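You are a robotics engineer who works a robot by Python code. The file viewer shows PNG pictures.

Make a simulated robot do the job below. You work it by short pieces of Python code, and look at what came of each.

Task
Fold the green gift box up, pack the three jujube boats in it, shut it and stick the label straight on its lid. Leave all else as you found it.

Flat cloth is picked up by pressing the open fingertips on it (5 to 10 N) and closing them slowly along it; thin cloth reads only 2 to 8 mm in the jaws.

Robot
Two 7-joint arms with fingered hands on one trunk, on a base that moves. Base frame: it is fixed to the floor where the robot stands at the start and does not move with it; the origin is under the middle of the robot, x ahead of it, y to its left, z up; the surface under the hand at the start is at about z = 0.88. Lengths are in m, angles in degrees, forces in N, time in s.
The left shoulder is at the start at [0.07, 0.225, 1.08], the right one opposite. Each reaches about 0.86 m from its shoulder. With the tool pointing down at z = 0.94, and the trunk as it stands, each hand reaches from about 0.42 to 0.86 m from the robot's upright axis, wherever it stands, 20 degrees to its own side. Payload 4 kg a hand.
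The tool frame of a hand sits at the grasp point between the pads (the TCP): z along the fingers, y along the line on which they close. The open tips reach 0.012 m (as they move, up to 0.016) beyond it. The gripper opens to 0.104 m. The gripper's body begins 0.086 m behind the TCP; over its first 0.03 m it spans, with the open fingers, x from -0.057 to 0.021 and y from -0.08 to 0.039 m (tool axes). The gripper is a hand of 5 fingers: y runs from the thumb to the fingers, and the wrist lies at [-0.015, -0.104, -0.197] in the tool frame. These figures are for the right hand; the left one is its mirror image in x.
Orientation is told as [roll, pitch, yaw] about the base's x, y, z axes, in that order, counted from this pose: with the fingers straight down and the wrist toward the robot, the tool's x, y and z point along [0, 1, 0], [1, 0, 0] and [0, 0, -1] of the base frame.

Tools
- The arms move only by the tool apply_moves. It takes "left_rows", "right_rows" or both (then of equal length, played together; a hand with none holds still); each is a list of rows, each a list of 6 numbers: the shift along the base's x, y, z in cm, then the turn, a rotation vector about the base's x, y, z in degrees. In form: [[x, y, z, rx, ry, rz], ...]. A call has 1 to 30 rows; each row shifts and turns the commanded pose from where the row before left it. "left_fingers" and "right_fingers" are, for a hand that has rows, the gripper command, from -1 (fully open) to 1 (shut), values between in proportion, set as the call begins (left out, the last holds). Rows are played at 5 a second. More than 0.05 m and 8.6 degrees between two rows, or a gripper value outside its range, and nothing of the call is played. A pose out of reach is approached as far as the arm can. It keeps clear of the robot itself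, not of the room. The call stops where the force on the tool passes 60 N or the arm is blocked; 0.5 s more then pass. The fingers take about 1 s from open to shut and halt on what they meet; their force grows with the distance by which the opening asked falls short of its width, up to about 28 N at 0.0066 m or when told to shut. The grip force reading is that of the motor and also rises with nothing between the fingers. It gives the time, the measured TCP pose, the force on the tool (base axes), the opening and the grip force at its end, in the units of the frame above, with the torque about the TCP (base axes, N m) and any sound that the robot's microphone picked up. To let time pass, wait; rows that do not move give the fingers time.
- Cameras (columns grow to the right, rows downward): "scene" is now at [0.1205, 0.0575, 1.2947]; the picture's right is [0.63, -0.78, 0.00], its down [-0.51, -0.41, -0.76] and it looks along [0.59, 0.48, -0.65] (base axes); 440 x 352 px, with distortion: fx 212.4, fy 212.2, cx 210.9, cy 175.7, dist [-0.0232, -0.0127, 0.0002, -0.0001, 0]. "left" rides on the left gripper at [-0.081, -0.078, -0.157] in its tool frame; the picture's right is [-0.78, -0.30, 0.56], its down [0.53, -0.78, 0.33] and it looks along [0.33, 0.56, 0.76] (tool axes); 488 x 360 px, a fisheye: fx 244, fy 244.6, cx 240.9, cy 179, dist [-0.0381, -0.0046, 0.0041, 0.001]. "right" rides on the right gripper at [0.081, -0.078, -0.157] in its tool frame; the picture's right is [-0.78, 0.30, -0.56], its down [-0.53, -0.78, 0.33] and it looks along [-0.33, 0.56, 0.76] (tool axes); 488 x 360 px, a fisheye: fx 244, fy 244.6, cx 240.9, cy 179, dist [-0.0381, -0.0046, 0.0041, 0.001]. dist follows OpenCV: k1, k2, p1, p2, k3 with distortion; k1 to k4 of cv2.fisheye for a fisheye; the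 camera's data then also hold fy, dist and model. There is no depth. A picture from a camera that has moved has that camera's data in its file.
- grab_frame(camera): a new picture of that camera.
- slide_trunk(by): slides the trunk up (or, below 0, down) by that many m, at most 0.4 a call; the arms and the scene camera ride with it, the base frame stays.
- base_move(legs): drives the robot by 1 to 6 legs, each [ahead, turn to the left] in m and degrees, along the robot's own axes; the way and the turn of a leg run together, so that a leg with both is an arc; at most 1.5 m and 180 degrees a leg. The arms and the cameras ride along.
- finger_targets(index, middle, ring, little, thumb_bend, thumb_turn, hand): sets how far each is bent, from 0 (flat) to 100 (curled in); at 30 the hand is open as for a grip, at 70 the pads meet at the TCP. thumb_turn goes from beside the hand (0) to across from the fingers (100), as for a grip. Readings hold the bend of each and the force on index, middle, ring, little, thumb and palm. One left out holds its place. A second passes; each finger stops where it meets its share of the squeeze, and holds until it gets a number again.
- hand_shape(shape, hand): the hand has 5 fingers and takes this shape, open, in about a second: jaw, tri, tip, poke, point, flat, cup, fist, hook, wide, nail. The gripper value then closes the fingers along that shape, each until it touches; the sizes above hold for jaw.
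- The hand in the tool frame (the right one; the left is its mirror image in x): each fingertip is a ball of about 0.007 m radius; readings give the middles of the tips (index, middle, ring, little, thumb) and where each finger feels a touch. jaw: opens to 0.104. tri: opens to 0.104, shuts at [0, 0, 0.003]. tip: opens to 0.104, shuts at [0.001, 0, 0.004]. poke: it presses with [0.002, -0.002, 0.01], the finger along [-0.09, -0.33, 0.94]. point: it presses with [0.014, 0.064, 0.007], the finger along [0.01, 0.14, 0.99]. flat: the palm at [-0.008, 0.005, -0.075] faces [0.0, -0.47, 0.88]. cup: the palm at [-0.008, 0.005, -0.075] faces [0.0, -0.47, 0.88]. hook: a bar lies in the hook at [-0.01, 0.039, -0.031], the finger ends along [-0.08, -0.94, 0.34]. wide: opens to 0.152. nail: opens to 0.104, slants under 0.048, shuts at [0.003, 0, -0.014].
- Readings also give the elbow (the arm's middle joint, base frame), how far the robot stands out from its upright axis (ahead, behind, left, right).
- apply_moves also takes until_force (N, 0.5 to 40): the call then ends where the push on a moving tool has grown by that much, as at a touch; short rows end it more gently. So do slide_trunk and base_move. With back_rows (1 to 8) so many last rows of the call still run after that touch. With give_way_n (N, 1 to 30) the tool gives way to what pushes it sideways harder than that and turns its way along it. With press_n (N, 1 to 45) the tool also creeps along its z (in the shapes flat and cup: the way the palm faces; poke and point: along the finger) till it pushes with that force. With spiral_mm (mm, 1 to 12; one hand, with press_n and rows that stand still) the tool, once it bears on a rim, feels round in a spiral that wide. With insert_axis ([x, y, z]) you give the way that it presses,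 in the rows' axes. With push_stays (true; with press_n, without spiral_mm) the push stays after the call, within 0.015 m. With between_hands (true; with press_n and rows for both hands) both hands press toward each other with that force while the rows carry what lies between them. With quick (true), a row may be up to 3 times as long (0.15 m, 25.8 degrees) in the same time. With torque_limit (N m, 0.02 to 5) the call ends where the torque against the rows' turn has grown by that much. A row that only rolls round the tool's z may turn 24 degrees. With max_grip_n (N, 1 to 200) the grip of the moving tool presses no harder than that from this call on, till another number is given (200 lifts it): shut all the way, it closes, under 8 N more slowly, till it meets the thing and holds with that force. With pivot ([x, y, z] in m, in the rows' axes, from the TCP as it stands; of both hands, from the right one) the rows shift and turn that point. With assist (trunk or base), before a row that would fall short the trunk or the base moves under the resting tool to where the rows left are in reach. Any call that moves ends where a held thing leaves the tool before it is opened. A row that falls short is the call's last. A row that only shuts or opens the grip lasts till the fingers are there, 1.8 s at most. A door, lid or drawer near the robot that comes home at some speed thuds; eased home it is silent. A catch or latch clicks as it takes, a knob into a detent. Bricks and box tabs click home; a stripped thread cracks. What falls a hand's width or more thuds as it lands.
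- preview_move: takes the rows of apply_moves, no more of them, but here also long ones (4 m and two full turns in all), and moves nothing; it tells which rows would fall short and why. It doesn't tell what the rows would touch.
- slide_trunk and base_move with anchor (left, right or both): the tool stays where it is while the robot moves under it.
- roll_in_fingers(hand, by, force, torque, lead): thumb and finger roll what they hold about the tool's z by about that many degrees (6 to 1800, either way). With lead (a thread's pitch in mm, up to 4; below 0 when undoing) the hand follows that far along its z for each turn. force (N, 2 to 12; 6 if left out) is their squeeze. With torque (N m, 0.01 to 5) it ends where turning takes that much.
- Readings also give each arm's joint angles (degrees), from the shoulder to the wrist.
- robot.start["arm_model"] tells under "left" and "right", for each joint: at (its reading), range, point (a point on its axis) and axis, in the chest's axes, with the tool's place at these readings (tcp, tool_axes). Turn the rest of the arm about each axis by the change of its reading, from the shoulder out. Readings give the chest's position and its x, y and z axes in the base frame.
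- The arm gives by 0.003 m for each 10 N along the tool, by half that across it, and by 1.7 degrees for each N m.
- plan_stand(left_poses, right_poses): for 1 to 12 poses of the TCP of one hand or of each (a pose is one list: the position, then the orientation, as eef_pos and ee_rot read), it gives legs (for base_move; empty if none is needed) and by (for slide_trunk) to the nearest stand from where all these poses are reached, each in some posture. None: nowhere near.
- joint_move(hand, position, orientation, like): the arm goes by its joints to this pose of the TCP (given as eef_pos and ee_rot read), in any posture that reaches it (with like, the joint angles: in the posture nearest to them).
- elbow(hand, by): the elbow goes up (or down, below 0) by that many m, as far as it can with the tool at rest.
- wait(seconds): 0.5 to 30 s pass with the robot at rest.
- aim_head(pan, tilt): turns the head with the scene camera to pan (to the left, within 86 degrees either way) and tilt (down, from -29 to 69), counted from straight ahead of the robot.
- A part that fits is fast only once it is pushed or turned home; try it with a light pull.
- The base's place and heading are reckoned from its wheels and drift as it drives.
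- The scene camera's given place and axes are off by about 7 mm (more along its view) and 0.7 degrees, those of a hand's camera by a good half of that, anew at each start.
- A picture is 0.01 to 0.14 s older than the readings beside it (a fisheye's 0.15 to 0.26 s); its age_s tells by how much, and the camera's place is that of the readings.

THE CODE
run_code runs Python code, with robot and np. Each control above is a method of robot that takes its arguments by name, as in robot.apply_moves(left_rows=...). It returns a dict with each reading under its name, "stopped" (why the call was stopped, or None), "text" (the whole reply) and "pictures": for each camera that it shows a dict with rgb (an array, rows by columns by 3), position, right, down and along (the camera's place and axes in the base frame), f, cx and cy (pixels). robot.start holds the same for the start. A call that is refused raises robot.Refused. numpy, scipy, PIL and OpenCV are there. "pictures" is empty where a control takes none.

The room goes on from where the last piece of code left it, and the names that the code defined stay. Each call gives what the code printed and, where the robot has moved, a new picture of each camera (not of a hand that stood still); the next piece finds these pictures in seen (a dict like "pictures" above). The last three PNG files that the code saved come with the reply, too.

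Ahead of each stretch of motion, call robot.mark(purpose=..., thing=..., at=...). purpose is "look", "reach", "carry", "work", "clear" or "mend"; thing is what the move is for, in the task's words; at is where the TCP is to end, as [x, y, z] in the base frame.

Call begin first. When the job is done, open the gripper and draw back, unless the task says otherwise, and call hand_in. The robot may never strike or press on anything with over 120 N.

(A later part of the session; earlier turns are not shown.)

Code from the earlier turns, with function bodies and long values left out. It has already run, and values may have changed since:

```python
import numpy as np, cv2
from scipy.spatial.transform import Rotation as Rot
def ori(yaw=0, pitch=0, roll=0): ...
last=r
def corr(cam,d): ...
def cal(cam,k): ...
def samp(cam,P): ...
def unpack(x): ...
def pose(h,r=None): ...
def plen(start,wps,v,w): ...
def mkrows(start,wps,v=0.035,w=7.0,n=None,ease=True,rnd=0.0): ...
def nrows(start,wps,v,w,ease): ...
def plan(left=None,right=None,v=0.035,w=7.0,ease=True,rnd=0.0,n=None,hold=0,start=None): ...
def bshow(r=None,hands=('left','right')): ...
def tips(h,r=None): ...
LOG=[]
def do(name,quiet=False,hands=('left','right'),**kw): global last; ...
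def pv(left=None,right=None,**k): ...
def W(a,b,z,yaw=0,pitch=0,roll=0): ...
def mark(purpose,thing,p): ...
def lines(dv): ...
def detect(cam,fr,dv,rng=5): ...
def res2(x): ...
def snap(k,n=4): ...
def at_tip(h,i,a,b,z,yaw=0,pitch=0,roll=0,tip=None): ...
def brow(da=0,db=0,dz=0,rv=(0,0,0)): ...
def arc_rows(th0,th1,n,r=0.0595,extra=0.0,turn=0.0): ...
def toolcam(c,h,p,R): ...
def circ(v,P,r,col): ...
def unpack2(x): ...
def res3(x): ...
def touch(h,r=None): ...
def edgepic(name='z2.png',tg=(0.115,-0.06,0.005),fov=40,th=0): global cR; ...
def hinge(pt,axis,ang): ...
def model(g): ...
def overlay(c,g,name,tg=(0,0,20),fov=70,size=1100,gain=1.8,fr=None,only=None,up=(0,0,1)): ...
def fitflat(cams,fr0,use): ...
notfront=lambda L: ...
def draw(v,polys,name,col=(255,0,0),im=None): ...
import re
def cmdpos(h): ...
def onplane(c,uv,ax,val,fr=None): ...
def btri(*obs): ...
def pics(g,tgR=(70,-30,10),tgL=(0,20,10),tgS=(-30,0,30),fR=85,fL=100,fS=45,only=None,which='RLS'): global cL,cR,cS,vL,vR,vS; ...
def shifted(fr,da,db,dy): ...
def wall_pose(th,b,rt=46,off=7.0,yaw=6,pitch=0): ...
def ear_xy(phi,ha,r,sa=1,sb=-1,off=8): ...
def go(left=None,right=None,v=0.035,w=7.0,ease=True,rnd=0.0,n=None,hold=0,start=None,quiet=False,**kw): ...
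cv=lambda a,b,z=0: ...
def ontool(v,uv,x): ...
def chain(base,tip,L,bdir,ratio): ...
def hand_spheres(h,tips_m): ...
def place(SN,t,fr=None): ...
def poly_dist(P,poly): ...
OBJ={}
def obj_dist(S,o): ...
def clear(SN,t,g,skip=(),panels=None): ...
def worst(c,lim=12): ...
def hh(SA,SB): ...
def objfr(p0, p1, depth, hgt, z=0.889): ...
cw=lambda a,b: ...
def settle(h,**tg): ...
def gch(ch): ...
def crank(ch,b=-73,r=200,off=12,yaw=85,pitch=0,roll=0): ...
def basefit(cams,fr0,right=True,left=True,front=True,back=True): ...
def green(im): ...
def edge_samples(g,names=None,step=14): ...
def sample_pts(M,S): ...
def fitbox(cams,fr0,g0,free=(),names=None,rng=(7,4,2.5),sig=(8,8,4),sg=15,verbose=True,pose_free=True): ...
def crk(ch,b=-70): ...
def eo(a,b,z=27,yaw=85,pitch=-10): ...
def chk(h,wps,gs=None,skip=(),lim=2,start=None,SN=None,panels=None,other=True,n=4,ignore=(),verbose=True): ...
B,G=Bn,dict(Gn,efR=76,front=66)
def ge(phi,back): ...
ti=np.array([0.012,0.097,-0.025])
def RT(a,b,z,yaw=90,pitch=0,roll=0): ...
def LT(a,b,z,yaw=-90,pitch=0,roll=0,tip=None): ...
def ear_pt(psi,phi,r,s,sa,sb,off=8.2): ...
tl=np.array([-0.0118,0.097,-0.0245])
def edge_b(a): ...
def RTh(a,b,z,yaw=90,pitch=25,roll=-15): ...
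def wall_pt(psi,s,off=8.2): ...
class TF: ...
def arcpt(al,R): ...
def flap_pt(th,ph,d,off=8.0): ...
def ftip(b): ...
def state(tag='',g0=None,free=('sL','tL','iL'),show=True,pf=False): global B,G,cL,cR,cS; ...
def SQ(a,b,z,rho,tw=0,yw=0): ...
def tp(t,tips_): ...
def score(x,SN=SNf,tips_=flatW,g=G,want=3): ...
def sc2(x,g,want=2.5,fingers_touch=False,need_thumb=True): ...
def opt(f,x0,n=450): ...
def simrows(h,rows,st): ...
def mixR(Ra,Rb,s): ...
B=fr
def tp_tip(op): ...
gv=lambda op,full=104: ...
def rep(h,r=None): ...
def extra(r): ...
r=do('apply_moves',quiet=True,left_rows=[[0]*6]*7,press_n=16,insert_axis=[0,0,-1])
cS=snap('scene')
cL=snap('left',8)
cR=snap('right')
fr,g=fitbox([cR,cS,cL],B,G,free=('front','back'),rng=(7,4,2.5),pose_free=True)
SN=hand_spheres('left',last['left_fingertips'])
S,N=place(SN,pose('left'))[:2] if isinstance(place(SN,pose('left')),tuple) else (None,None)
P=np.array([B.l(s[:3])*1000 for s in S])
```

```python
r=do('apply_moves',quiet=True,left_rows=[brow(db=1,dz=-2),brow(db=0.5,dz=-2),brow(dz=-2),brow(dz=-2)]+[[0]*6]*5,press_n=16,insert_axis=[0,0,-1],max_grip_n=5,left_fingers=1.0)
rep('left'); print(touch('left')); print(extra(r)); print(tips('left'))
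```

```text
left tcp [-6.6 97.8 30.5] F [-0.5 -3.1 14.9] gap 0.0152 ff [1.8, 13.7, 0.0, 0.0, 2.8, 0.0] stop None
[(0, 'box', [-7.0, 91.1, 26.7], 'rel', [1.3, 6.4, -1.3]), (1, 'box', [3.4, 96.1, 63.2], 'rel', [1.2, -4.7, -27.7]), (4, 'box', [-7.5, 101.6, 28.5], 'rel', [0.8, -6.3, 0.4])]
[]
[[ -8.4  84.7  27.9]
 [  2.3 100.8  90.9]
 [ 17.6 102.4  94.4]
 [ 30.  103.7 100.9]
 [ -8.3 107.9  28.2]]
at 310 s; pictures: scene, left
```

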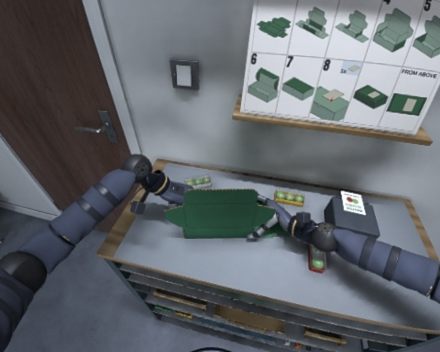

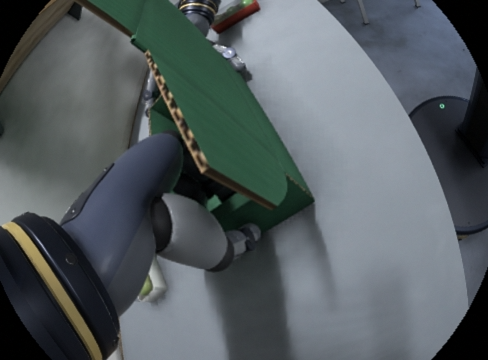

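```python
r=do('apply_moves',quiet=True,left_rows=[[0]*6]*6,press_n=5,insert_axis=[0,0,-1],max_grip_n=26,left_fingers=1.0)
rep('left'); print(touch('left')); print(extra(r)); print(tips('left')[[0,4]])
r=do('apply_moves',quiet=True,left_rows=[[0]*6]*7,press_n=28,insert_axis=[0,0,-1])
rep('left'); print(touch('left')); print(extra(r)); print(tips('left')[[0,4]])
```

```text
left tcp [-6.  98.9 31.1] F [ 0.4 -3.6  5.4] gap 0.0106 ff [18.7, 11.7, 0.1, 0.1, 21.2, 0.0] stop None
[(0, 'box', [-7.4, 93.1, 29.8], 'rel', [-0.6, 4.0, 0.6]), (1, 'box', [3.5, 96.1, 61.9], 'rel', [1.0, -3.8, -28.8]), (4, 'box', [-6.9, 101.5, 29.2], 'rel', [-0.1, -4.7, -0.4])]
[]
[[ -6.8  89.1  29.2]
 [ -6.7 106.2  29.6]]
left tcp [-5.6 99.3 30.1] F [-2.   0.6 28.1] gap 0.0106 ff [20.8, 18.5, 0.0, 0.0, 28.6, 0.0] stop None
[(0, 'box', [-6.9, 94.8, 27.9], 'rel', [-0.1, 5.3, -0.1]), (1, 'box', [3.8, 96.9, 61.9], 'rel', [1.6, -3.6, -28.8]), (4, 'box', [-6.2, 103.3, 27.9], 'rel', [0.2, -5.0, 0.2])]
[]
[[ -6.8  89.5  28. ]
 [ -6.3 108.3  27.8]]
at 313 s; pictures: scene, left
```

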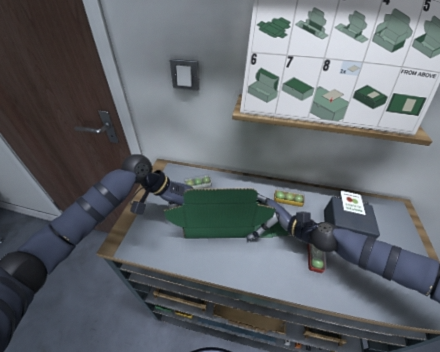

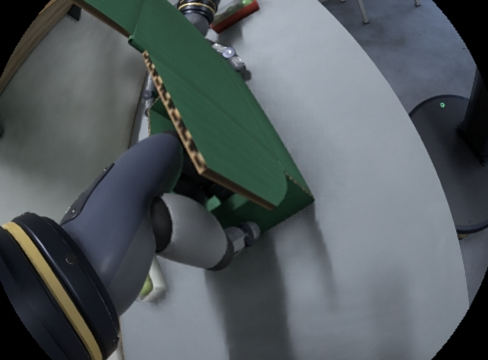

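```python
print(last['text'][:3000])
for e in LOG[-8:]:
    s=str(e); print(len(s), 'click' in s.lower(), 'sound' in s.lower(), s[:150].replace('\n',' | '))
cL=snap('left',8)
overlay(cL,g,'zL.png',tg=(-25,100,35),fov=36,fr=fr,gain=2.5,only=['sL','tL','iL','base']); overlay(cL,g,'zL2.png',tg=(-25,100,35),fov=36,fr=fr,gain=2.5,only=[])
```

```text
t: 313.3
left_eef_pos: [0.513, 0.4692, 0.9218]
left_ee_rot: [0.8, -0.6, -71.9]
left_ft_force: [-2.1, -0.1, 28.1]
left_mean force: [-0.77, -0.98, 23.89]
left_torque: [0.23, -0.04, -0.13]
left_finger_gap: 0.0106
left_gripper_force: 26.5
left_shape: tip
left_bend: [70.0, 100.0, 100.0, 100.0, 67.0, 100.0]
left_finger forces: [20.8, 18.5, 0.0, 0.0, 28.6, 0.0]
left_fingertips: [[-0.0012, 0.0098, 0.0022], [0.0087, -0.0006, -0.0605], [0.0254, -0.0034, -0.0644], [0.0363, -0.0044, -0.0698], [-0.0008, -0.0091, 0.0022]]
left_touch: [[-0.0013, 0.0045, 0.0022], [0.0099, 0.0027, -0.0316], -, -, [-0.0006, -0.0041, 0.0021]]
left_joint angles: [42.5, 28.2, -45.8, 88.1, 76.6, -76.9, -51.3]
left_elbow: [0.2029, 0.6717, 1.0681]
right_eef_pos: [0.5769, 0.2914, 0.9159]
right_ee_rot: [58.0, -6.8, 18.2]
right_ft_force: [3.1, 0.3, 1.7]
right_mean force: [2.06, 0.96, 1.11]
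right_torque: [-0.05, -0.07, 0.07]
right_finger_gap: 0.1224
right_gripper_force: 0.1
right_shape: wide
right_bend: [24.0, 27.0, 28.0, 26.0, 10.0, 97.0]
right_finger forces: [1.3, 1.6, 0.0, 1.6, 0.6, 0.0]
right_fingertips: [[0.0065, 0.0706, -0.0052], [-0.0109, 0.0646, -0.0002], [-0.0284, 0.063, -0.0019], [-0.0424, 0.0602, -0.0215], [0.001, -0.0656, -0.0012]]
right_touch: [[0.01, 0.0636, -0.0184], [-0.0105, 0.0601, -0.0001], -, [-0.046, 0.0571, -0.0195], [0.0003, -0.0581, -0.0106]]
right_joint angles: [37.1, 53.6, -72.0, 98.3, 139.8, -0.8, -20.5]
right_elbow: [0.3822, -0.1599, 1.1131]
left joints allow a turn about the tool's z of: [130.0, -150.0]
trunk travel left (down, up): [-0.774, 0.166]
robot x, y, heading: [0.0491, 0.2364, 17.9]
stands out: [0.604, 0.27, 0.449, 0.555]
chest position: [0.0435, 0.2345, 1.2781]
chest axes: [[0.9529, 0.3032, 0.0027], [-0.3032, 0.9529, 0.0006], [-0.0024, -0.0014, 1.0]]
head pan, tilt: [0.1, 44.0]
3638 False False ('apply_moves', {'left_rows': [[0.0917, -0.2748, -0.1089, 0.9296, 0.3571, 0.041], [0.2038, -0.6107, -0.2421, 2.0658, 0.7936, 0.0912], [0.0917, -0.2748
3785 False False ('apply_moves', {'left_rows': [[-0.0255, 0.1247, -0.0782, -0.0375, -0.0374, 0.0427], [-0.0567, 0.2771, -0.1737, -0.0834, -0.083, 0.095], [-0.0255, 0.1
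3907 False False ('apply_moves', {'left_rows': [[-0.0019, 0.068, -0.12, -0.0788, -0.0793, -0.2098], [-0.0019, 0.068, -0.12, -0.0788, -0.0793, -0.2098], [0.0, 0.0, 0.0,
3927 False False ('apply_moves', {'left_rows': [[-0.047299156174521226, 0.14234742647894358, 0.0, 0.0, 0.0, 0.0], [-0.047299156174521226, 0.14234742647894358, 0.0, 0.0
3902 False False ('apply_moves', {'left_rows': [[0, 0, 0, 0, 0, 0], [0, 0, 0, 0, 0, 0], [0, 0, 0, 0, 0, 0], [0, 0, 0, 0, 0, 0], [0, 0, 0, 0, 0, 0], [0, 0, 0, 0, 0, 0],
4193 False False ('apply_moves', {'left_rows': [[-0.031532770783014155, 0.09489828431929573, -0.2, 0.0, 0.0, 0.0], [-0.015766385391507078, 0.047449142159647864, -0.2, 
4020 False False ('apply_moves', {'left_rows': [[0, 0, 0, 0, 0, 0], [0, 0, 0, 0, 0, 0], [0, 0, 0, 0, 0, 0], [0, 0, 0, 0, 0, 0], [0, 0, 0, 0, 0, 0], [0, 0, 0, 0, 0, 0]]
4006 False False ('apply_moves', {'left_rows': [[0, 0, 0, 0, 0, 0], [0, 0, 0, 0, 0, 0], [0, 0, 0, 0, 0, 0], [0, 0, 0, 0, 0, 0], [0, 0, 0, 0, 0, 0], [0, 0, 0, 0, 0, 0],
at 313 s; pictures: zL.png, zL2.png
```

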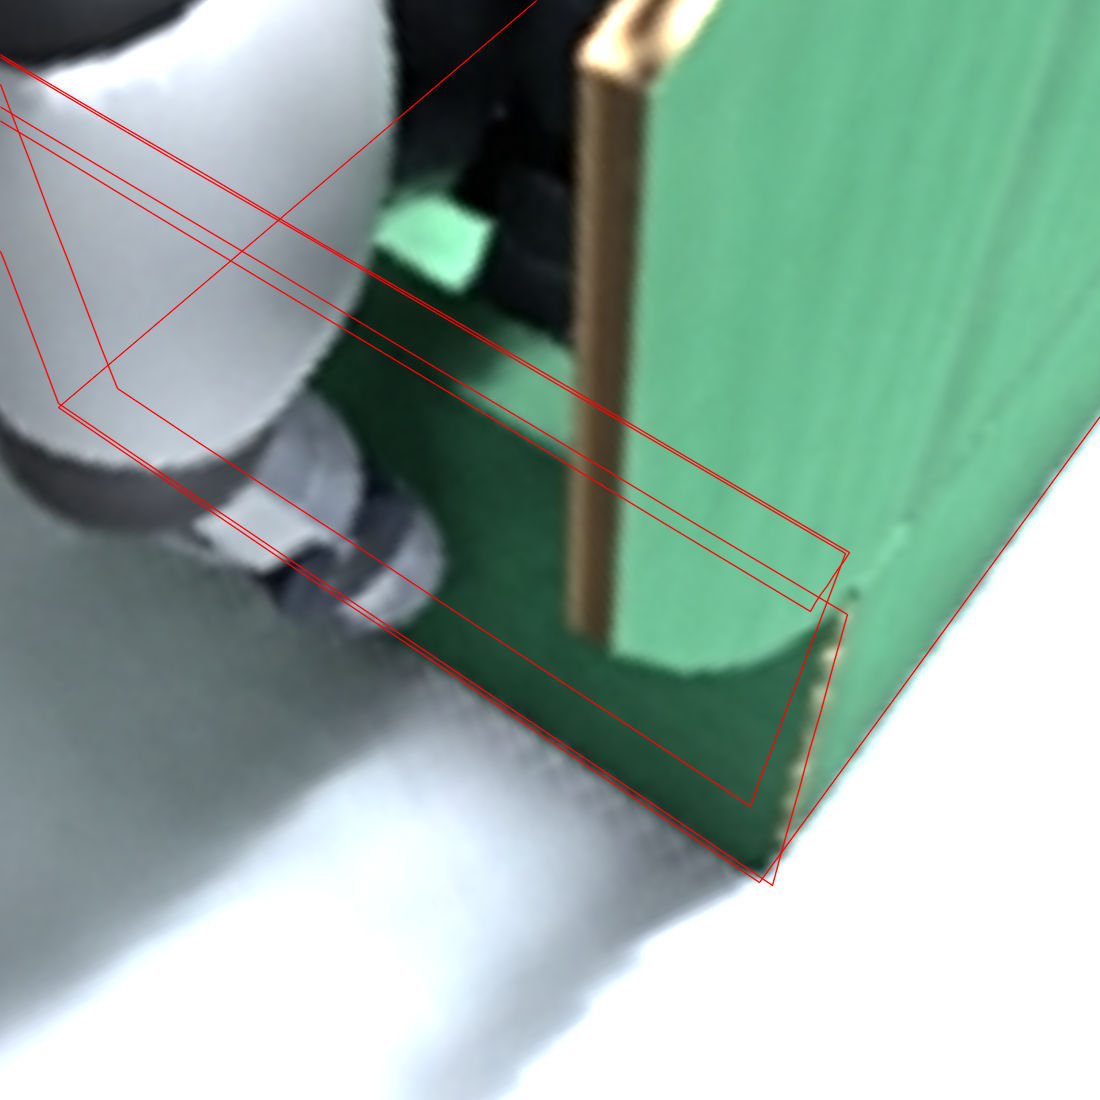

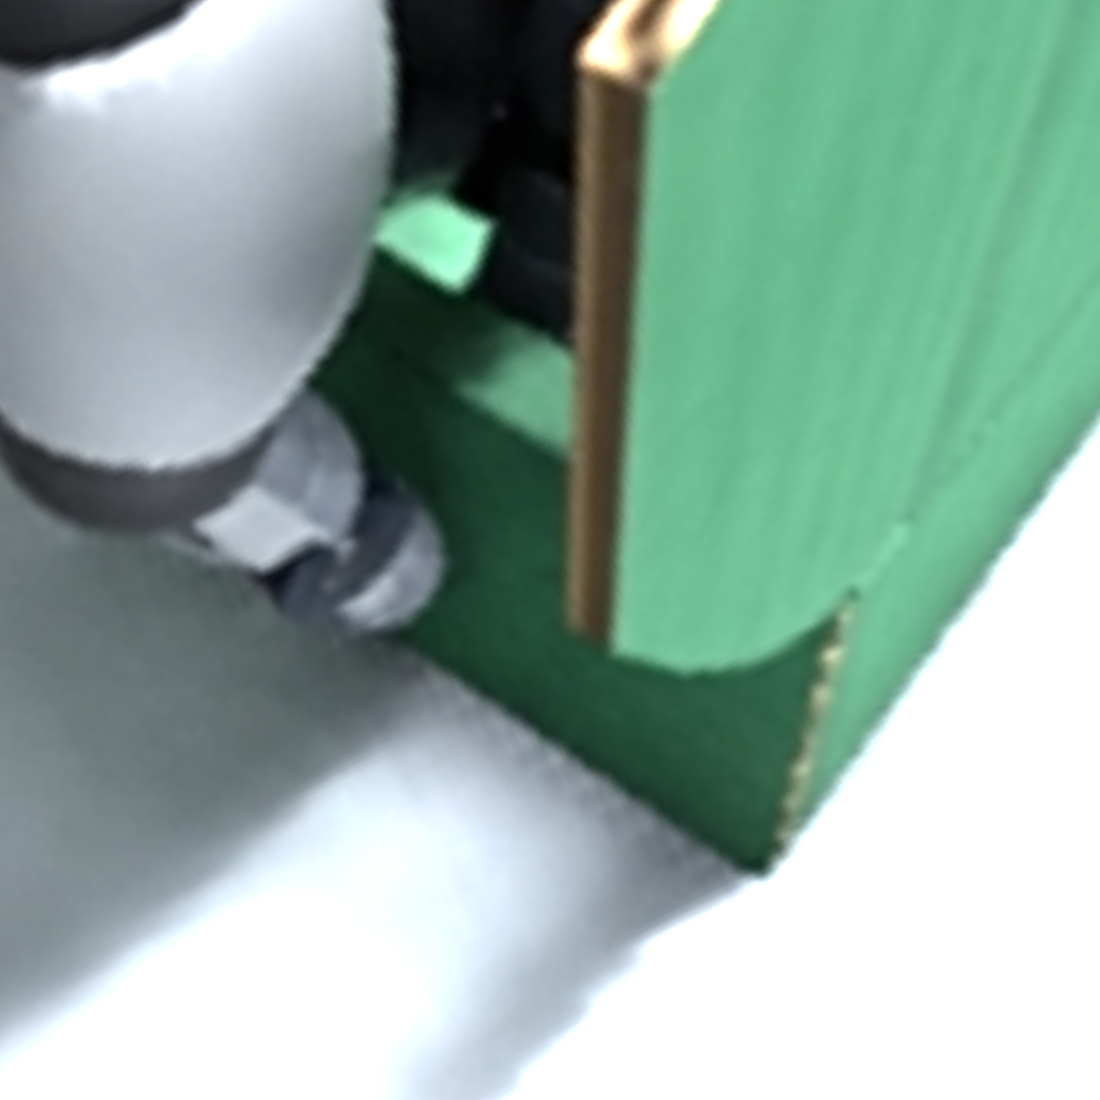

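```python
print([i for i,e in enumerate(LOG) if re.search('click|sound|thud|heard',str(e).lower())])
r=do('apply_moves',quiet=True,left_rows=[[0]*6]*8,press_n=30,insert_axis=[0,0,-1],max_grip_n=8,left_fingers=1.0)
rep('left'); print(touch('left')); print(extra(r)); print(tips('left')[[0,4]]); rep('right')
```

```text
[]
left tcp [-5.2 96.9 26.3] F [-1.1 -2.2 28. ] gap 0.0118 ff [3.3, 23.5, 0.0, 0.0, 9.0, 0.0] stop None
SOUND ['heard: click, click']
[(0, 'box', [-5.9, 94.7, 24.3], 'rel', [0.6, 6.0, 0.3]), (1, 'box', [2.6, 95.8, 59.3], 'rel', [0.6, -3.6, -29.3]), (4, 'box', [-5.5, 102.3, 23.0], 'rel', [1.2, -7.6, -0.1])]
['heard: click, click']
[[ -6.5  88.7  24. ]
 [ -6.6 109.9  23.2]]
right tcp [ -1.6 -90.   24.7] F [ 2.1 -1.   0.9] gap 0.12 ff [0.8, 1.5, 0.0, 1.3, 0.9, 0.1] stop None
SOUND ['heard: click, click']
at 315 s; pictures: scene, left
```

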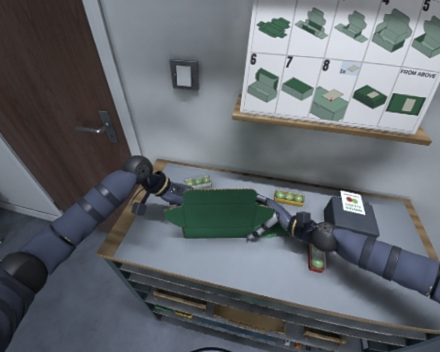

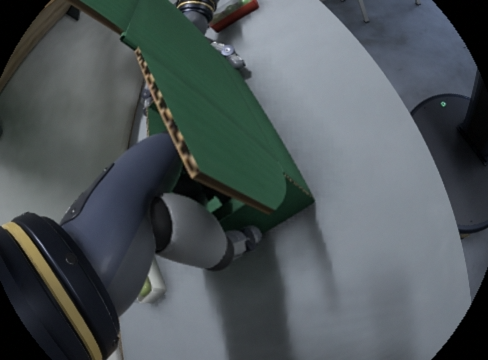

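```python
def ypr(R):
    M=B.R.T@R@ori(0,0,0).T@B.R
    return Rot.from_matrix(M).as_euler('ZYX',degrees=True).round(0)
print(type(LOG[-1]),len(LOG[-1]),type(LOG[-1][2]))
for i,e in enumerate(LOG):
    r=e[2]
    if not isinstance(r,dict) or r.get('t',0)<205: continue
    kw={k:v for k,v in e[1].items() if 'rows' not in k}
    n={k[0]:len(v) for k,v in e[1].items() if 'rows' in k and isinstance(v,list)}
    p,R=pose('left',r)
    print(i,r['t'],e[0],n,kw,'| L',r.get('left_shape'),(B.l(p)*1000).round(0),ypr(R),'idx',tips('left',r)[0].round(0),'th',tips('left',r)[4].round(0),'F',np.round(B.R.T@np.array(r['left_ft_force']),1),r.get('left_finger forces'))
print(ypr(W(0,0,0,-90,-35,0)[1]), (B.R.T@W(0,0,0,-90,-35,0)[1]).round(2))
print(tl,ti)
```

```text
<class 'tuple'> 3 <class 'dict'>
90 208.6 apply_moves {'l': 16} {} | L fingers [ 10. 191.  48.] [-89. -23.   0.] idx [  8. 109. 116.] th [  8. 274.  29.] F [1.6 0.8 2.6] [2.5, 0.1, 0.0, 0.1, 0.0, 0.0]
91 213.0 apply_moves {'l': 9} {} | L fingers [ 13. 151.  45.] [-88. -18.   0.] idx [-3. 68. 95.] th [ 10. 235.  34.] F [1.4 1.4 1.7] [1.9, 0.0, 0.0, 0.1, 0.1, 0.0]
92 214.7 apply_moves {'l': 5} {} | L fingers [ 10. 137.  27.] [-89. -18.   0.] idx [ 1. 52. 87.] th [  8. 221.  15.] F [-0.5  1.3  1.4] [1.3, 0.0, 0.1, 0.0, 0.0, 0.0]
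93 216.1 finger_targets {} {'hand': 'left', 'index': 11, 'thumb_bend': 11} | L fingers [ 11. 134.  30.] [-89. -19.   0.] idx [ 3. 53. 74.] th [ 29. 201.  14.] F [-1.  -1.5  4.9] [4.8, 0.0, 0.0, 0.0, 0.0, 0.0]
94 217.3 apply_moves {'l': 5} {'max_grip_n': 200} | L fingers [ 10. 130.  36.] [-89. -14.   0.] idx [ 2. 48. 71.] th [ 27. 199.  25.] F [-0.2  0.5  5.3] [4.9, 0.1, 0.0, 0.0, 0.0, 0.0]
95 218.6 finger_targets {} {'hand': 'left', 'index': 20, 'thumb_bend': 28} | L fingers [ 11. 128.  37.] [-89. -14.   0.] idx [ 3. 47. 69.] th [ 28. 184.  25.] F [-0.9 -1.7  6.2] [6.6, 0.0, 0.0, 0.0, 0.0, 0.1]
96 220.4 apply_moves {'l': 8} {} | L fingers [ 10. 139.  39.] [-89. -14.   1.] idx [ 2. 58. 72.] th [ 27. 195.  26.] F [-0.4 -2.9  7.9] [7.1, 0.0, 0.1, 0.1, 0.0, 0.0]
97 221.7 finger_targets {} {'hand': 'left', 'index': 9} | L fingers [ 11. 143.  35.] [-89. -13.   0.] idx [ 2. 57. 77.] th [ 28. 200.  23.] F [0.4 0.6 1.7] [1.5, 0.0, 0.1, 0.1, 0.0, 0.1]
98 223.4 apply_moves {'l': 6} {} | L fingers [  8. 147.  48.] [-89. -13.   0.] idx [-2. 56. 96.] th [ 25. 204.  36.] F [ 0.7  0.3 -0.3] [0.5, 0.0, 0.0, 0.1, 0.0, 0.0]
99 224.9 apply_moves {'l': 4} {} | L fingers [ 11. 148.  38.] [-89. -13.   0.] idx [-0. 56. 92.] th [ 28. 205.  26.] F [-0.6  0.4  0.2] [1.1, 0.1, 0.0, 0.0, 0.0, 0.1]
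100 226.2 finger_targets {} {'hand': 'left', 'index': 18} | L fingers [ 10. 147.  39.] [-89. -13.   0.] idx [ 0. 60. 82.] th [ 28. 203.  27.] F [-0.9 -0.9  3.3] [3.0, 0.1, 0.0, 0.0, 0.0, 0.0]
101 227.8 wait {} {'seconds': 1.5} | L fingers [ 10. 147.  39.] [-89. -13.   0.] idx [ 1. 60. 82.] th [ 28. 203.  27.] F [-0.9 -0.3  2.9] [2.5, 0.0, 0.0, 0.0, 0.0, 0.0]
102 229.1 finger_targets {} {'hand': 'left', 'index': 32} | L fingers [ 11. 146.  41.] [-89. -13.   0.] idx [ 3. 66. 72.] th [ 28. 202.  28.] F [-1.9 -1.8  4.8] [4.3, 0.1, 0.1, 0.0, 0.1, 0.0]
103 231.7 apply_moves {'l': 10} {} | L fingers [ 12. 172. 130.] [-92.  -5.   0.] idx [  2. 108. 134.] th [ 33. 229. 126.] F [ 0.2  0.5 -0.6] [0.0, 0.1, 0.1, 0.1, 0.1, 0.0]
104 236.2 apply_moves {'l': 17, 'r': 17} {} | L fingers [-14.  18. 135.] [-100.    0.  -12.] idx [-33. -44. 135.] th [ 14.  72. 132.] F [0.2 0.8 0.7] [0.0, 0.0, 0.1, 0.1, 0.1, 0.0]
105 237.1 hand_shape {} {'shape': 'wide', 'hand': 'right'} | L fingers [-14.  18. 135.] [-100.    0.  -12.] idx [-33. -44. 135.] th [ 14.  71. 132.] F [0.  0.  0.5] [0.0, 0.0, 0.1, 0.0, 0.0, 0.0]
106 238.3 hand_shape {} {'shape': 'tip', 'hand': 'left'} | L tip [-14.  18. 135.] [-100.    0.  -12.] idx [-26. -39. 134.] th [ -4.  76. 134.] F [-0.4 -0.1  0.3] [0.1, 0.0, 0.0, 0.1, 0.0, 0.1]
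107 240.1 apply_moves {'l': 7, 'r': 7} {} | L tip [-14.   7.  13.] [-100.    0.  -12.] idx [-25. -50.  10.] th [-4. 65. 12.] F [-0.2  0.2  0.5] [0.0, 0.0, 0.1, 0.1, 0.1, 0.0]
108 242.3 apply_moves {'l': 7} {'press_n': 18, 'push_stays': True, 'insert_axis': [0, 0, -1]} | L tip [-15.   4.   6.] [-101.   -0.  -11.] idx [-26. -52.   3.] th [-4. 65.  5.] F [-1.   1.4 19.5] [10.6, 0.0, 0.0, 0.1, 7.8, 0.0]
109 249.6 apply_moves {'r': 7} {} | L tip [-15.   3.   8.] [-101.   -0.  -11.] idx [-26. -51.   6.] th [-4. 62.  8.] F [-1.1  0.3 17.5] [9.2, 0.0, 0.0, 0.0, 9.1, 0.0]
110 258.4 apply_moves {'r': 7} {} | L tip [-15.   2.   8.] [-101.   -0.  -11.] idx [-26. -51.   6.] th [-4. 61.  7.] F [-0.7  1.1 18.7] [10.3, 0.0, 0.0, 0.0, 9.3, 0.0]
111 266.6 apply_moves {'r': 4} {} | L tip [-15.   3.   8.] [-101.   -0.  -11.] idx [-26. -50.   5.] th [-4. 60.  7.] F [ 0.1  0.1 18.8] [10.7, 0.0, 0.0, 0.0, 8.1, 0.0]
112 268.2 apply_moves {'r': 4} {'right_fingers': -0.8026315789473684, 'max_grip_n': 10} | L tip [-15.   3.   8.] [-101.   -0.  -11.] idx [-25. -50.   7.] th [-4. 60.  7.] F [-0.3  0.9 18.5] [10.3, 0.0, 0.1, 0.1, 8.5, 0.1]
113 276.3 apply_moves {'l': 3} {'pivot': [-0.00012273931000728044, 0.0026240610607249915, -0.0015499999999999403]} | L tip [-13.   1.   9.] [-101.   -0.  -17.] idx [-24. -52.   6.] th [-2. 60.  9.] F [ 1.9  1.7 21.6] [12.7, 0.0, 0.0, 0.0, 9.0, 0.0]
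114 278.5 apply_moves {'r': 7} {'right_fingers': -0.631578947368421, 'max_grip_n': 10} | L tip [-13.   1.   9.] [-101.   -1.  -17.] idx [-25. -52.   6.] th [-2. 60.  9.] F [ 2.4  1.8 22.2] [11.7, 0.1, 0.0, 1.0, 10.2, 0.0]
115 289.5 apply_moves {'l': 4} {} | L tip [-17.   5.  41.] [-101.    0.  -18.] idx [-28. -50.  38.] th [-7. 63. 39.] F [ 0.1 -0.  -0.3] [0.0, 0.1, 0.0, 0.0, 0.0, 0.1]
116 292.6 apply_moves {'l': 14} {'left_fingers': -0.34615384615384626} | L tip [ -3. 184.  76.] [-91. -35.   0.] idx [ -4. 147.  97.] th [ -2. 218.  49.] F [-0.3  0.9 -0.7] [0.0, 0.0, 0.0, 0.0, 0.0, 0.0]
117 294.1 apply_moves {'r': 4} {'right_fingers': -0.5, 'max_grip_n': 10} | L tip [ -3. 183.  76.] [-91. -35.   0.] idx [ -4. 147.  97.] th [ -3. 218.  50.] F [ 1.   0.1 -0.7] [0.0, 0.1, 0.0, 0.0, 0.1, 0.0]
118 296.7 apply_moves {'l': 10} {} | L tip [ -7. 103.  73.] [-90. -32.   0.] idx [-7. 66. 92.] th [ -7. 139.  48.] F [-0.3 -0.1  1.3] [1.0, 0.1, 0.1, 0.0, 0.1, 0.1]
119 298.2 apply_moves {'r': 5} {'right_fingers': -0.618421052631579} | L tip [ -7. 104.  73.] [-90. -32.   0.] idx [-7. 66. 92.] th [ -7. 139.  48.] F [-0.3 -0.4  1.5] [0.8, 0.0, 0.1, 0.1, 0.0, 0.0]
120 300.7 apply_moves {'l': 10} {} | L tip [ -7. 102.  50.] [-90.  -4.   0.] idx [-7. 60. 49.] th [ -7. 145.  44.] F [-0.5 -0.3  1.1] [1.5, 0.0, 0.0, 0.1, 0.0, 0.0]
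121 301.8 apply_moves {'l': 3} {'left_fingers': 0.25, 'max_grip_n': 14} | L tip [-8. 91. 42.] [-90.   0.  -0.] idx [-7. 58. 38.] th [ -8. 120.  40.] F [ 0.9 -0.6  2.2] [1.5, 0.0, 0.0, 0.1, 0.1, 0.0]
122 303.2 apply_moves {'l': 3} {'left_fingers': 0.5576923076923077} | L tip [-7. 99. 39.] [-90.   0.  -0.] idx [-8. 85. 37.] th [ -8. 110.  38.] F [-0.2  2.5  0.9] [2.9, 0.1, 0.0, 0.1, 5.5, 0.0]
123 304.6 apply_moves {'l': 4} {'left_fingers': 1.0, 'max_grip_n': 14} | L tip [-6. 98. 40.] [-90.  -0.  -0.] idx [-7. 86. 37.] th [ -7. 109.  39.] F [-0.6  3.3  5.6] [8.6, 0.0, 0.0, 0.0, 11.8, 0.0]
124 305.9 apply_moves {'l': 4} {} | L tip [-6. 99. 38.] [-90.  -1.   0.] idx [-7. 87. 35.] th [ -7. 107.  37.] F [-1.2 -0.7  6.1] [11.1, 0.0, 0.1, 0.0, 9.8, 0.0]
125 307.5 apply_moves {'l': 7} {'press_n': 16, 'insert_axis': [0, 0, -1]} | L tip [-7. 98. 36.] [-90.  -1.   0.] idx [-8. 87. 33.] th [ -8. 106.  36.] F [-0.5  1.5 15.4] [11.7, 0.2, 0.0, 0.0, 13.0, 0.0]
126 309.6 apply_moves {'l': 9} {'press_n': 16, 'insert_axis': [0, 0, -1], 'max_grip_n': 5, 'left_fingers': 1.0} | L tip [-7. 98. 30.] [-90.  -1.   0.] idx [-8. 85. 28.] th [ -8. 108.  28.] F [-0.5 -3.1 14.9] [1.8, 13.7, 0.0, 0.0, 2.8, 0.0]
127 311.4 apply_moves {'l': 6} {'press_n': 5, 'insert_axis': [0, 0, -1], 'max_grip_n': 26, 'left_fingers': 1.0} | L tip [-6. 99. 31.] [-90.  -0.   0.] idx [-7. 89. 29.] th [ -7. 106.  30.] F [ 0.4 -3.6  5.4] [18.7, 11.7, 0.1, 0.1, 21.2, 0.0]
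128 313.3 apply_moves {'l': 7} {'press_n': 28, 'insert_axis': [0, 0, -1]} | L tip [-6. 99. 30.] [-90.  -1.   1.] idx [-7. 90. 28.] th [ -6. 108.  28.] F [-2.   0.6 28.1] [20.8, 18.5, 0.0, 0.0, 28.6, 0.0]
129 315.4 apply_moves {'l': 8} {'press_n': 30, 'insert_axis': [0, 0, -1], 'max_grip_n': 8, 'left_fingers': 1.0} | L tip [-5. 97. 26.] [-90.  -0.   1.] idx [-6. 89. 24.] th [ -7. 110.  23.] F [-1.1 -2.2 28. ] [3.3, 23.5, 0.0, 0.0, 9.0, 0.0]
[-90. -35.   0.] [[ 1.    0.    0.  ]
 [ 0.   -0.82 -0.57]
 [ 0.    0.57 -0.82]]
[-0.0118  0.097  -0.0245] [ 0.012  0.097 -0.025]
at 315 s; pictures: none, as the robot has not moved
```

```python
for i,e in enumerate(LOG):
    r=e[2]
    if not isinstance(r,dict) or i<76 or i>90: continue
    kw={k:v for k,v in e[1].items() if 'rows' not in k}
    n={k[0]:len(v) for k,v in e[1].items() if 'rows' in k and isinstance(v,list)}
    p,R=pose('left',r)
    print(i,r['t'],e[0],n,kw,'| L',r.get('left_shape'),r.get('left_bend'),(B.l(p)*1000).round(0),ypr(R),'idx',tips('left',r)[0].round(0),'th',tips('left',r)[4].round(0),'F',np.round(B.R.T@np.array(r['left_ft_force']),1),r.get('left_finger forces'))
print(OBJ)
```

```text
76 173.6 apply_moves {'l': 13} {} | L fingers [0.0, 92.0, 92.0, 92.0, 0.0, 100.0] [-15. 203.  24.] [-91.   4.   0.] idx [-28. 100.  48.] th [-14. 286.  45.] F [ 0.5  1.7 -0.2] [0.7, 0.0, 0.1, 0.1, 0.0, 0.0]
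77 177.4 apply_moves {'l': 11} {} | L fingers [3.0, 92.0, 92.0, 92.0, 0.0, 100.0] [-24. 165.  12.] [-91.   4.   0.] idx [-28.  71.  25.] th [-23. 248.  33.] F [ 0.  -0.9  0.3] [0.5, 0.1, 0.0, 0.0, 0.0, 0.0]
78 180.7 apply_moves {'l': 7} {} | L fingers [0.0, 92.0, 92.0, 92.0, 0.0, 100.0] [ 26. 245.  26.] [-93.   2.   0.] idx [  8. 147.  49.] th [ 30. 328.  44.] F [ 0.2 -0.3 -0.4] [0.0, 0.1, 0.0, 0.1, 0.0, 0.0]
79 185.1 apply_moves {'l': 16, 'r': 16} {} | L fingers [0.0, 92.0, 92.0, 92.0, 0.0, 100.0] [ 17. 452. -21.] [-75. -12.   0.] idx [ 28. 361.  25.] th [ -5. 534. -23.] F [-0.4  0.8 -0.3] [0.0, 0.0, 0.0, 0.0, 0.0, 0.0]
80 187.9 apply_moves {'l': 8, 'r': 8} {} | L fingers [0.0, 92.0, 92.0, 92.0, 0.0, 100.0] [  9. 305.  -5.] [-85.   3.   0.] idx [  7. 205.  16.] th [  1. 388.  14.] F [-0.3  0.9 -0.2] [0.0, 0.1, 0.1, 0.1, 0.0, 0.1]
81 189.4 apply_moves {'l': 5} {} | L fingers [0.0, 92.0, 92.0, 92.0, 0.0, 100.0] [ 13. 303. -18.] [-86.   3.   0.] idx [  7. 197.   9.] th [  7. 386.   1.] F [ 0.8 -0.6  0. ] [0.0, 0.0, 0.0, 0.0, 0.1, 0.0]
82 189.9 wait {} {'seconds': 0.5} | L fingers [0.0, 92.0, 92.0, 92.0, 0.0, 100.0] [ 14. 304. -17.] [-86.   3.   0.] idx [  9. 204.   6.] th [  7. 387.   2.] F [ 1.3 -0.4  2. ] [1.7, 0.0, 0.0, 0.0, 0.1, 0.1]
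83 192.7 apply_moves {'l': 8} {} | L fingers [0.0, 92.0, 92.0, 92.0, 0.0, 100.0] [ 11. 362. -19.] [-84.   3.   0.] idx [ 10. 262.   3.] th [  2. 445.   0.] F [ 0.1 -0.8  1.4] [0.4, 0.0, 0.0, 0.1, 0.0, 0.0]
84 195.2 apply_moves {'l': 7, 'r': 7} {} | L fingers [0.0, 92.0, 92.0, 92.0, 0.0, 100.0] [ 24. 335. -20.] [-87.  -2.  -0.] idx [ 16. 239.   8.] th [ 20. 420.  -7.] F [0.3 0.  0.8] [0.0, 0.0, 0.1, 0.0, 0.0, 0.0]
85 197.0 apply_moves {'r': 9} {} | L fingers [0.0, 92.0, 92.0, 92.0, 0.0, 100.0] [ 24. 335. -20.] [-87.  -2.  -0.] idx [ 17. 239.   7.] th [ 20. 420.  -8.] F [-0.1 -0.1 -0.2] [0.1, 0.0, 0.0, 0.0, 0.1, 0.0]
86 198.9 apply_moves {'l': 9} {} | L fingers [0.0, 92.0, 92.0, 92.0, 0.0, 100.0] [ 35. 311. -27.] [-88.  -5.   0.] idx [ 26. 217.   4.] th [ 32. 396. -19.] F [-0.5  0.2  0.5] [0.0, 0.1, 0.1, 0.1, 0.0, 0.0]
87 200.6 apply_moves {'r': 6} {} | L fingers [0.0, 92.0, 92.0, 92.0, 0.0, 100.0] [ 35. 312. -27.] [-88.  -5.   0.] idx [ 26. 217.   5.] th [ 32. 396. -19.] F [0.4 0.3 1.3] [0.1, 0.0, 0.0, 0.1, 0.0, 0.0]
88 202.2 apply_moves {'r': 6} {} | L fingers [0.0, 92.0, 92.0, 92.0, 0.0, 100.0] [ 35. 312. -27.] [-88.  -5.   0.] idx [ 24. 214.  11.] th [ 32. 397. -19.] F [-0.4  1.4 -0.3] [0.7, 0.1, 0.1, 0.1, 0.0, 0.0]
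89 203.9 apply_moves {'r': 6} {'press_n': 10, 'push_stays': True, 'insert_axis': [0, 0, -1]} | L fingers [0.0, 92.0, 92.0, 92.0, 0.0, 100.0] [ 34. 312. -26.] [-88.  -5.   0.] idx [ 25. 214.  12.] th [ 31. 397. -18.] F [1.5 1.2 0.3] [0.7, 0.1, 0.0, 0.0, 0.0, 0.1]
90 208.6 apply_moves {'l': 16} {} | L fingers [0.0, 92.0, 92.0, 92.0, 0.0, 100.0] [ 10. 191.  48.] [-89. -23.   0.] idx [  8. 109. 116.] th [  8. 274.  29.] F [1.6 0.8 2.6] [2.5, 0.1, 0.0, 0.1, 0.0, 0.0]
{'table': (<Fr object at 0x7f95d79b1430>, array([220.        , 490.37139231,  25.        ])), 'yellow': (<Fr object at 0x7f95d79b37d0>, array([22.        , 50.81830379, 21.        ])), 'white': (<Fr object at 0x7f95d79b0fb0>, array([22., 50., 21.])), 'red': (<Fr object at 0x7f95d7a2dc10>, array([52.        , 22.27666941, 21.        ])), 'disp': (<Fr object at 0x7f95d7a2c110>, array([62.5       , 60.05418631, 36.        ])), 'shelf': (<Fr object at 0x7f95d7a2c0b0>, array([ 50.        , 253.29084073, 150.        ])), 'wall': (<Fr object at 0x7f95d7a2c290>, array([ 50.        , 501.71929403, 500.        ]))}
at 315 s; pictures: none, as the robot has not moved
```

```python
G.update(sL=90,tL=90,iL=90,efL=90,ebL=90)
cS=snap('scene'); cL=snap('left'); cR=snap('right')
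fr,g=fitbox([cR,cS,cL],B,G,free=('front','back','efR','ebR'),rng=(7,4,2.5),pose_free=True)
print((B.l(fr.o)*1000).round(1),fr.yaw-B.yaw)
overlay(cR,g,'zR.png',tg=(10,-110,30),fov=90,fr=fr); overlay(cS,g,'zS.png',tg=(0,-120,30),fov=65,gain=1.4,size=1000,fr=fr)
for k,(f,s) in OBJ.items(): print(k,(B.l(f.o)*1000).round(0),round(f.yaw-B.yaw,1),s.round(0))
print('cmd',(B.l(cmdpos('left')[0])*1000).round(1),(B.l(cmdpos('right')[0])*1000).round(1))
S,N=hand_spheres('right',last['right_fingertips']); 
for nm in dict.fromkeys(N):
    if not re.match('index|middle|ring|little|thumb',nm): print(nm,S[N==nm].min(0).round(0),S[N==nm].max(0).round(0))
```

```text
edges 195 med 0.86 shift [-0.5  2.   0.1] sd [ 0.1  0.3  0.1  0.6  0.1 15.   0.7] {'front': 89.2, 'back': 88.8, 'efR': 78.0, 'ebR': 70.9}
[-0.5  2.   0. ] 0.14509817531450864
table [ -19. -223.  -53.] -14.3 [220. 490.  25.]
yellow [  89. -253.   -3.] -15.6 [22. 51. 21.]
white [166.  68.  -3.] 13.7 [22. 50. 21.]
red [-114. -273.   -3.] -15.2 [52. 22. 21.]
disp [ -18. -407.   -3.] -17.5 [62. 60. 36.]
shelf [ 114. -291.  293.] -13.9 [ 50. 253. 150.]
wall [ 246. -264.   -3.] -13.6 [ 50. 502. 500.]
cmd [ -5.3 102.1   9.3] [  1.  -88.5  22.7]
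palm [ -46.  -45. -128.   13.] [ 13.  36. -80.  17.]
wrist [ -15. -104. -197.   35.] [ -13.  -58. -137.   45.]
cam [  10.  -90. -175.   12.] [  86.  -86. -169.   30.]
at 315 s; pictures: scene, zR.png, zS.png
```

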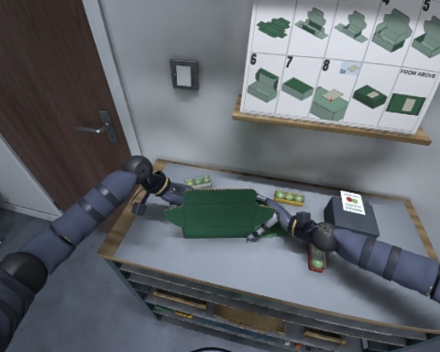

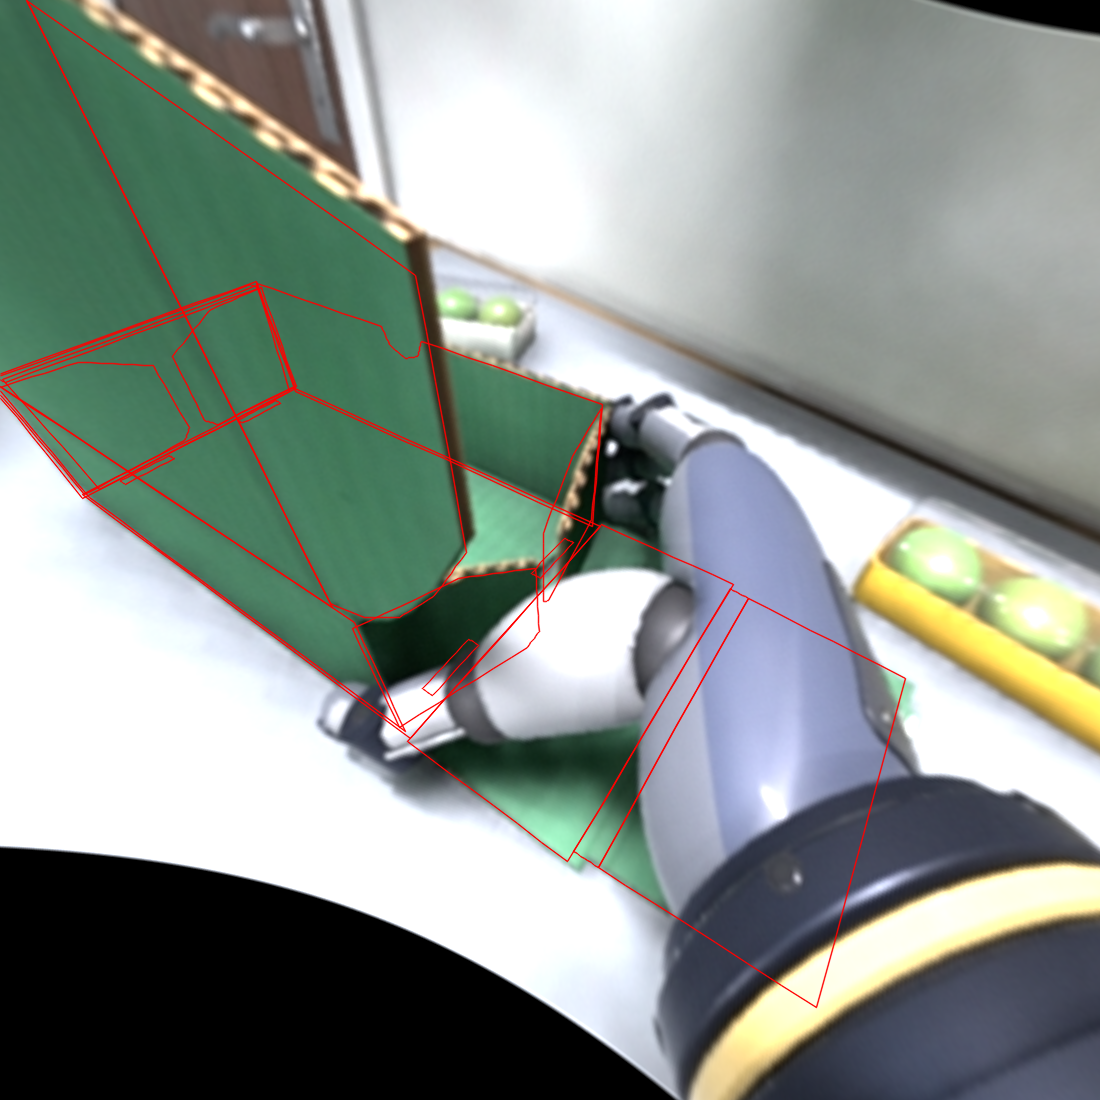

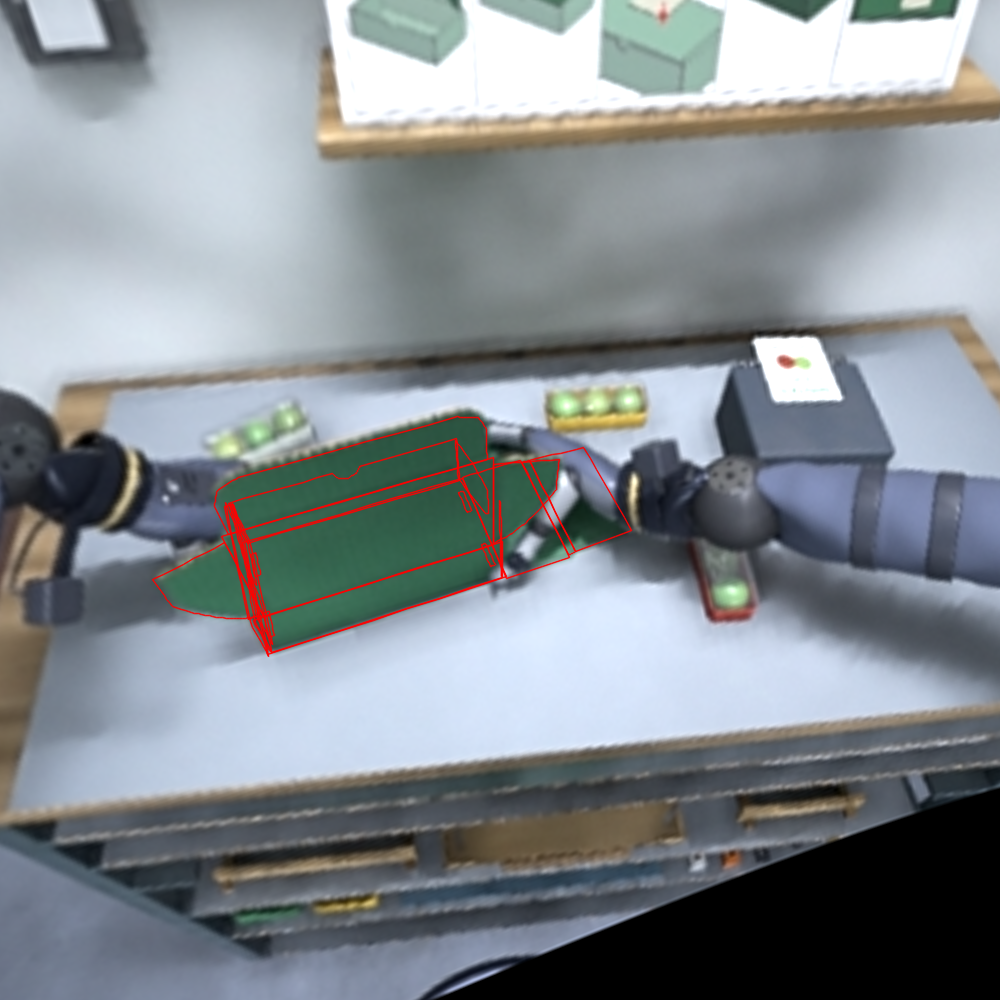

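```python
G=dict(g); B=fr
tw=np.array(last['right_fingertips']).copy(); tw[:4,1]+=0.008; tw[4,1]-=0.008
SNw=hand_spheres('right',tw)
wp=[SQ(-2,-125,42,58,6.5,0),SQ(-5,-175,85,50,4,10),SQ(-10,-200,115,40,0,25)]
ok=chk('right',wp,G,SN=SNw,lim=0)
print(worst(clear(SNw,pose('right'),G,(),None),8))
print(pv(right=wp))
```

```text
clear {'front': (6.6, 'index2', 0), 'efR': (7.0, 'index2', 0), 'sR': (7.7, 'little3', 0), 'table': (8.3, 'little3', 0), 'ebR': (8.4, 'thumb3', 0), 'back': (8.6, 'thumb3', 0), 'tR': (11.5, 'little2', 0)}
{'efR': (1.2, 'index2'), 'front': (1.3, 'index2'), 'back': (3.2, 'thumb2'), 'ebR': (3.3, 'thumb2'), 'sR': (3.8, 'little3'), 'table': (4.2, 'little3')}
every row is in reach
right fingertips at the last pose, as now bent (base frame): [[0.655, 0.238, 1.012], [0.657, 0.227, 0.996], [0.666, 0.214, 0.988], [0.679, 0.195, 0.993], [0.557, 0.142, 1.007]]
{'stopped': None, 'text': 'every row is in reach\nright fingertips at the last pose, as now bent (base frame): [[0.655, 0.238, 1.012], [0.657, 0.227, 0.996], [0.666, 0.214, 0.988], [0.679, 0.195, 0.993], [0.557, 0.142, 1.007]]', 'every row is in reach': '', 'right fingertips at the last pose, as now bent (base frame)': [[0.655, 0.238, 1.012], [0.657, 0.227, 0.996], [0.666, 0.214, 0.988], [0.679, 0.195, 0.993], [0.557, 0.142, 1.007]], 'pictures': {}}
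at 315 s; pictures: scene
```

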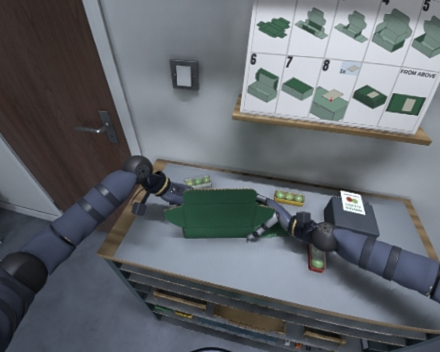

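```python
mark('clear','long walls of the green gift box',wp[-1])
r=go(right=wp,v=0.03,w=7,quiet=True,right_fingers=gv(142,152),max_grip_n=200)
rep('right'); rep('left')
mark('reach','right side flap of the green gift box',wp[-1])
r=do('hand_shape',quiet=True,shape='flat',hand='right')
print(last['right_fingertips'],last['right_bend']); print(tips('right'))
```

```text
right tcp [  -7.  -199.5  109.7] F [ 0.9 -0.3 -0.2] gap 0.142 ff [0.0, 0.0, 0.1, 0.1, 0.0, 0.1] stop None
left tcp [-5.4 96.8 25.2] F [-2.3  1.4 27.2] gap 0.0114 ff [4.5, 19.2, 0.0, 0.0, 8.5, 0.0] stop None
[[0.012, 0.0951, -0.0242], [-0.0099, 0.1045, -0.0171], [-0.0317, 0.0955, -0.0209], [-0.054, 0.0748, -0.036], [0.0527, 0.0502, -0.0457]] [1.0, 2.0, 3.0, 1.0, 32.0, 6.0]
[[  82.1 -165.4  135.8]
 [  95.6 -172.6  116.2]
 [  95.4 -193.7  105.1]
 [  87.7 -226.7  102.4]
 [  34.2 -168.3  178.6]]
at 319 s; pictures: scene, right
```

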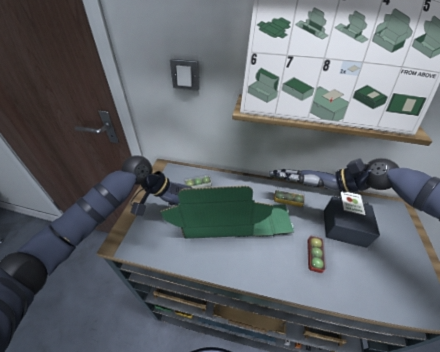

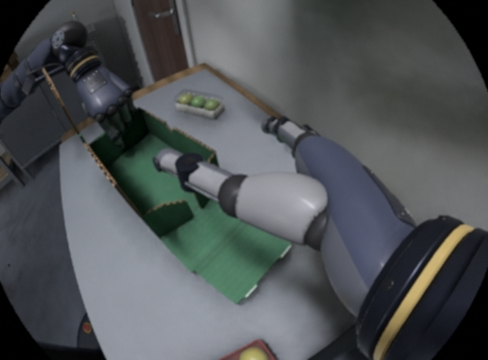

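```python
cS=snap('scene'); cL=snap('left'); cR=snap('right')
fr,g=fitbox([cR,cS,cL],B,G,free=('front','back','efR','ebR','sR'),rng=(7,4,2.5),pose_free=True)
overlay(cR,g,'zR.png',tg=(0,-70,30),fov=80,fr=fr); overlay(cR,g,'zR2.png',tg=(0,95,30),fov=30,fr=fr,gain=3,only=[])
tf=np.array(last['right_fingertips']); SNf=hand_spheres('right',tf)
S,N=SNf
for nm in ['thumb1','thumb2','thumb3','middle1','middle2','middle3']: print(nm,S[N==nm][[0,-1]].round(0).tolist())
```

```text
edges 155 med 1.06 shift [0.4 1.4 0.2] sd [0.1 0.3 0.1 0.6 0.1 1.3 1.  7.9] {'front': 89.3, 'back': 89.5, 'efR': 71.3, 'ebR': 80.8, 'sR': -8.1}
thumb1 [[14.0, -30.0, -97.0, 17.0], [31.0, 4.0, -75.0, 13.0]]
thumb2 [[31.0, 4.0, -75.0, 11.0], [45.0, 33.0, -57.0, 10.0]]
thumb3 [[45.0, 33.0, -57.0, 9.0], [53.0, 50.0, -46.0, 8.0]]
middle1 [[-8.0, 36.0, -81.0, 10.0], [-9.0, 76.0, -53.0, 10.0]]
middle2 [[-9.0, 76.0, -53.0, 10.0], [-10.0, 96.0, -32.0, 9.0]]
middle3 [[-10.0, 96.0, -32.0, 8.0], [-10.0, 104.0, -17.0, 7.0]]
at 319 s; pictures: zR.png, zR2.png
```

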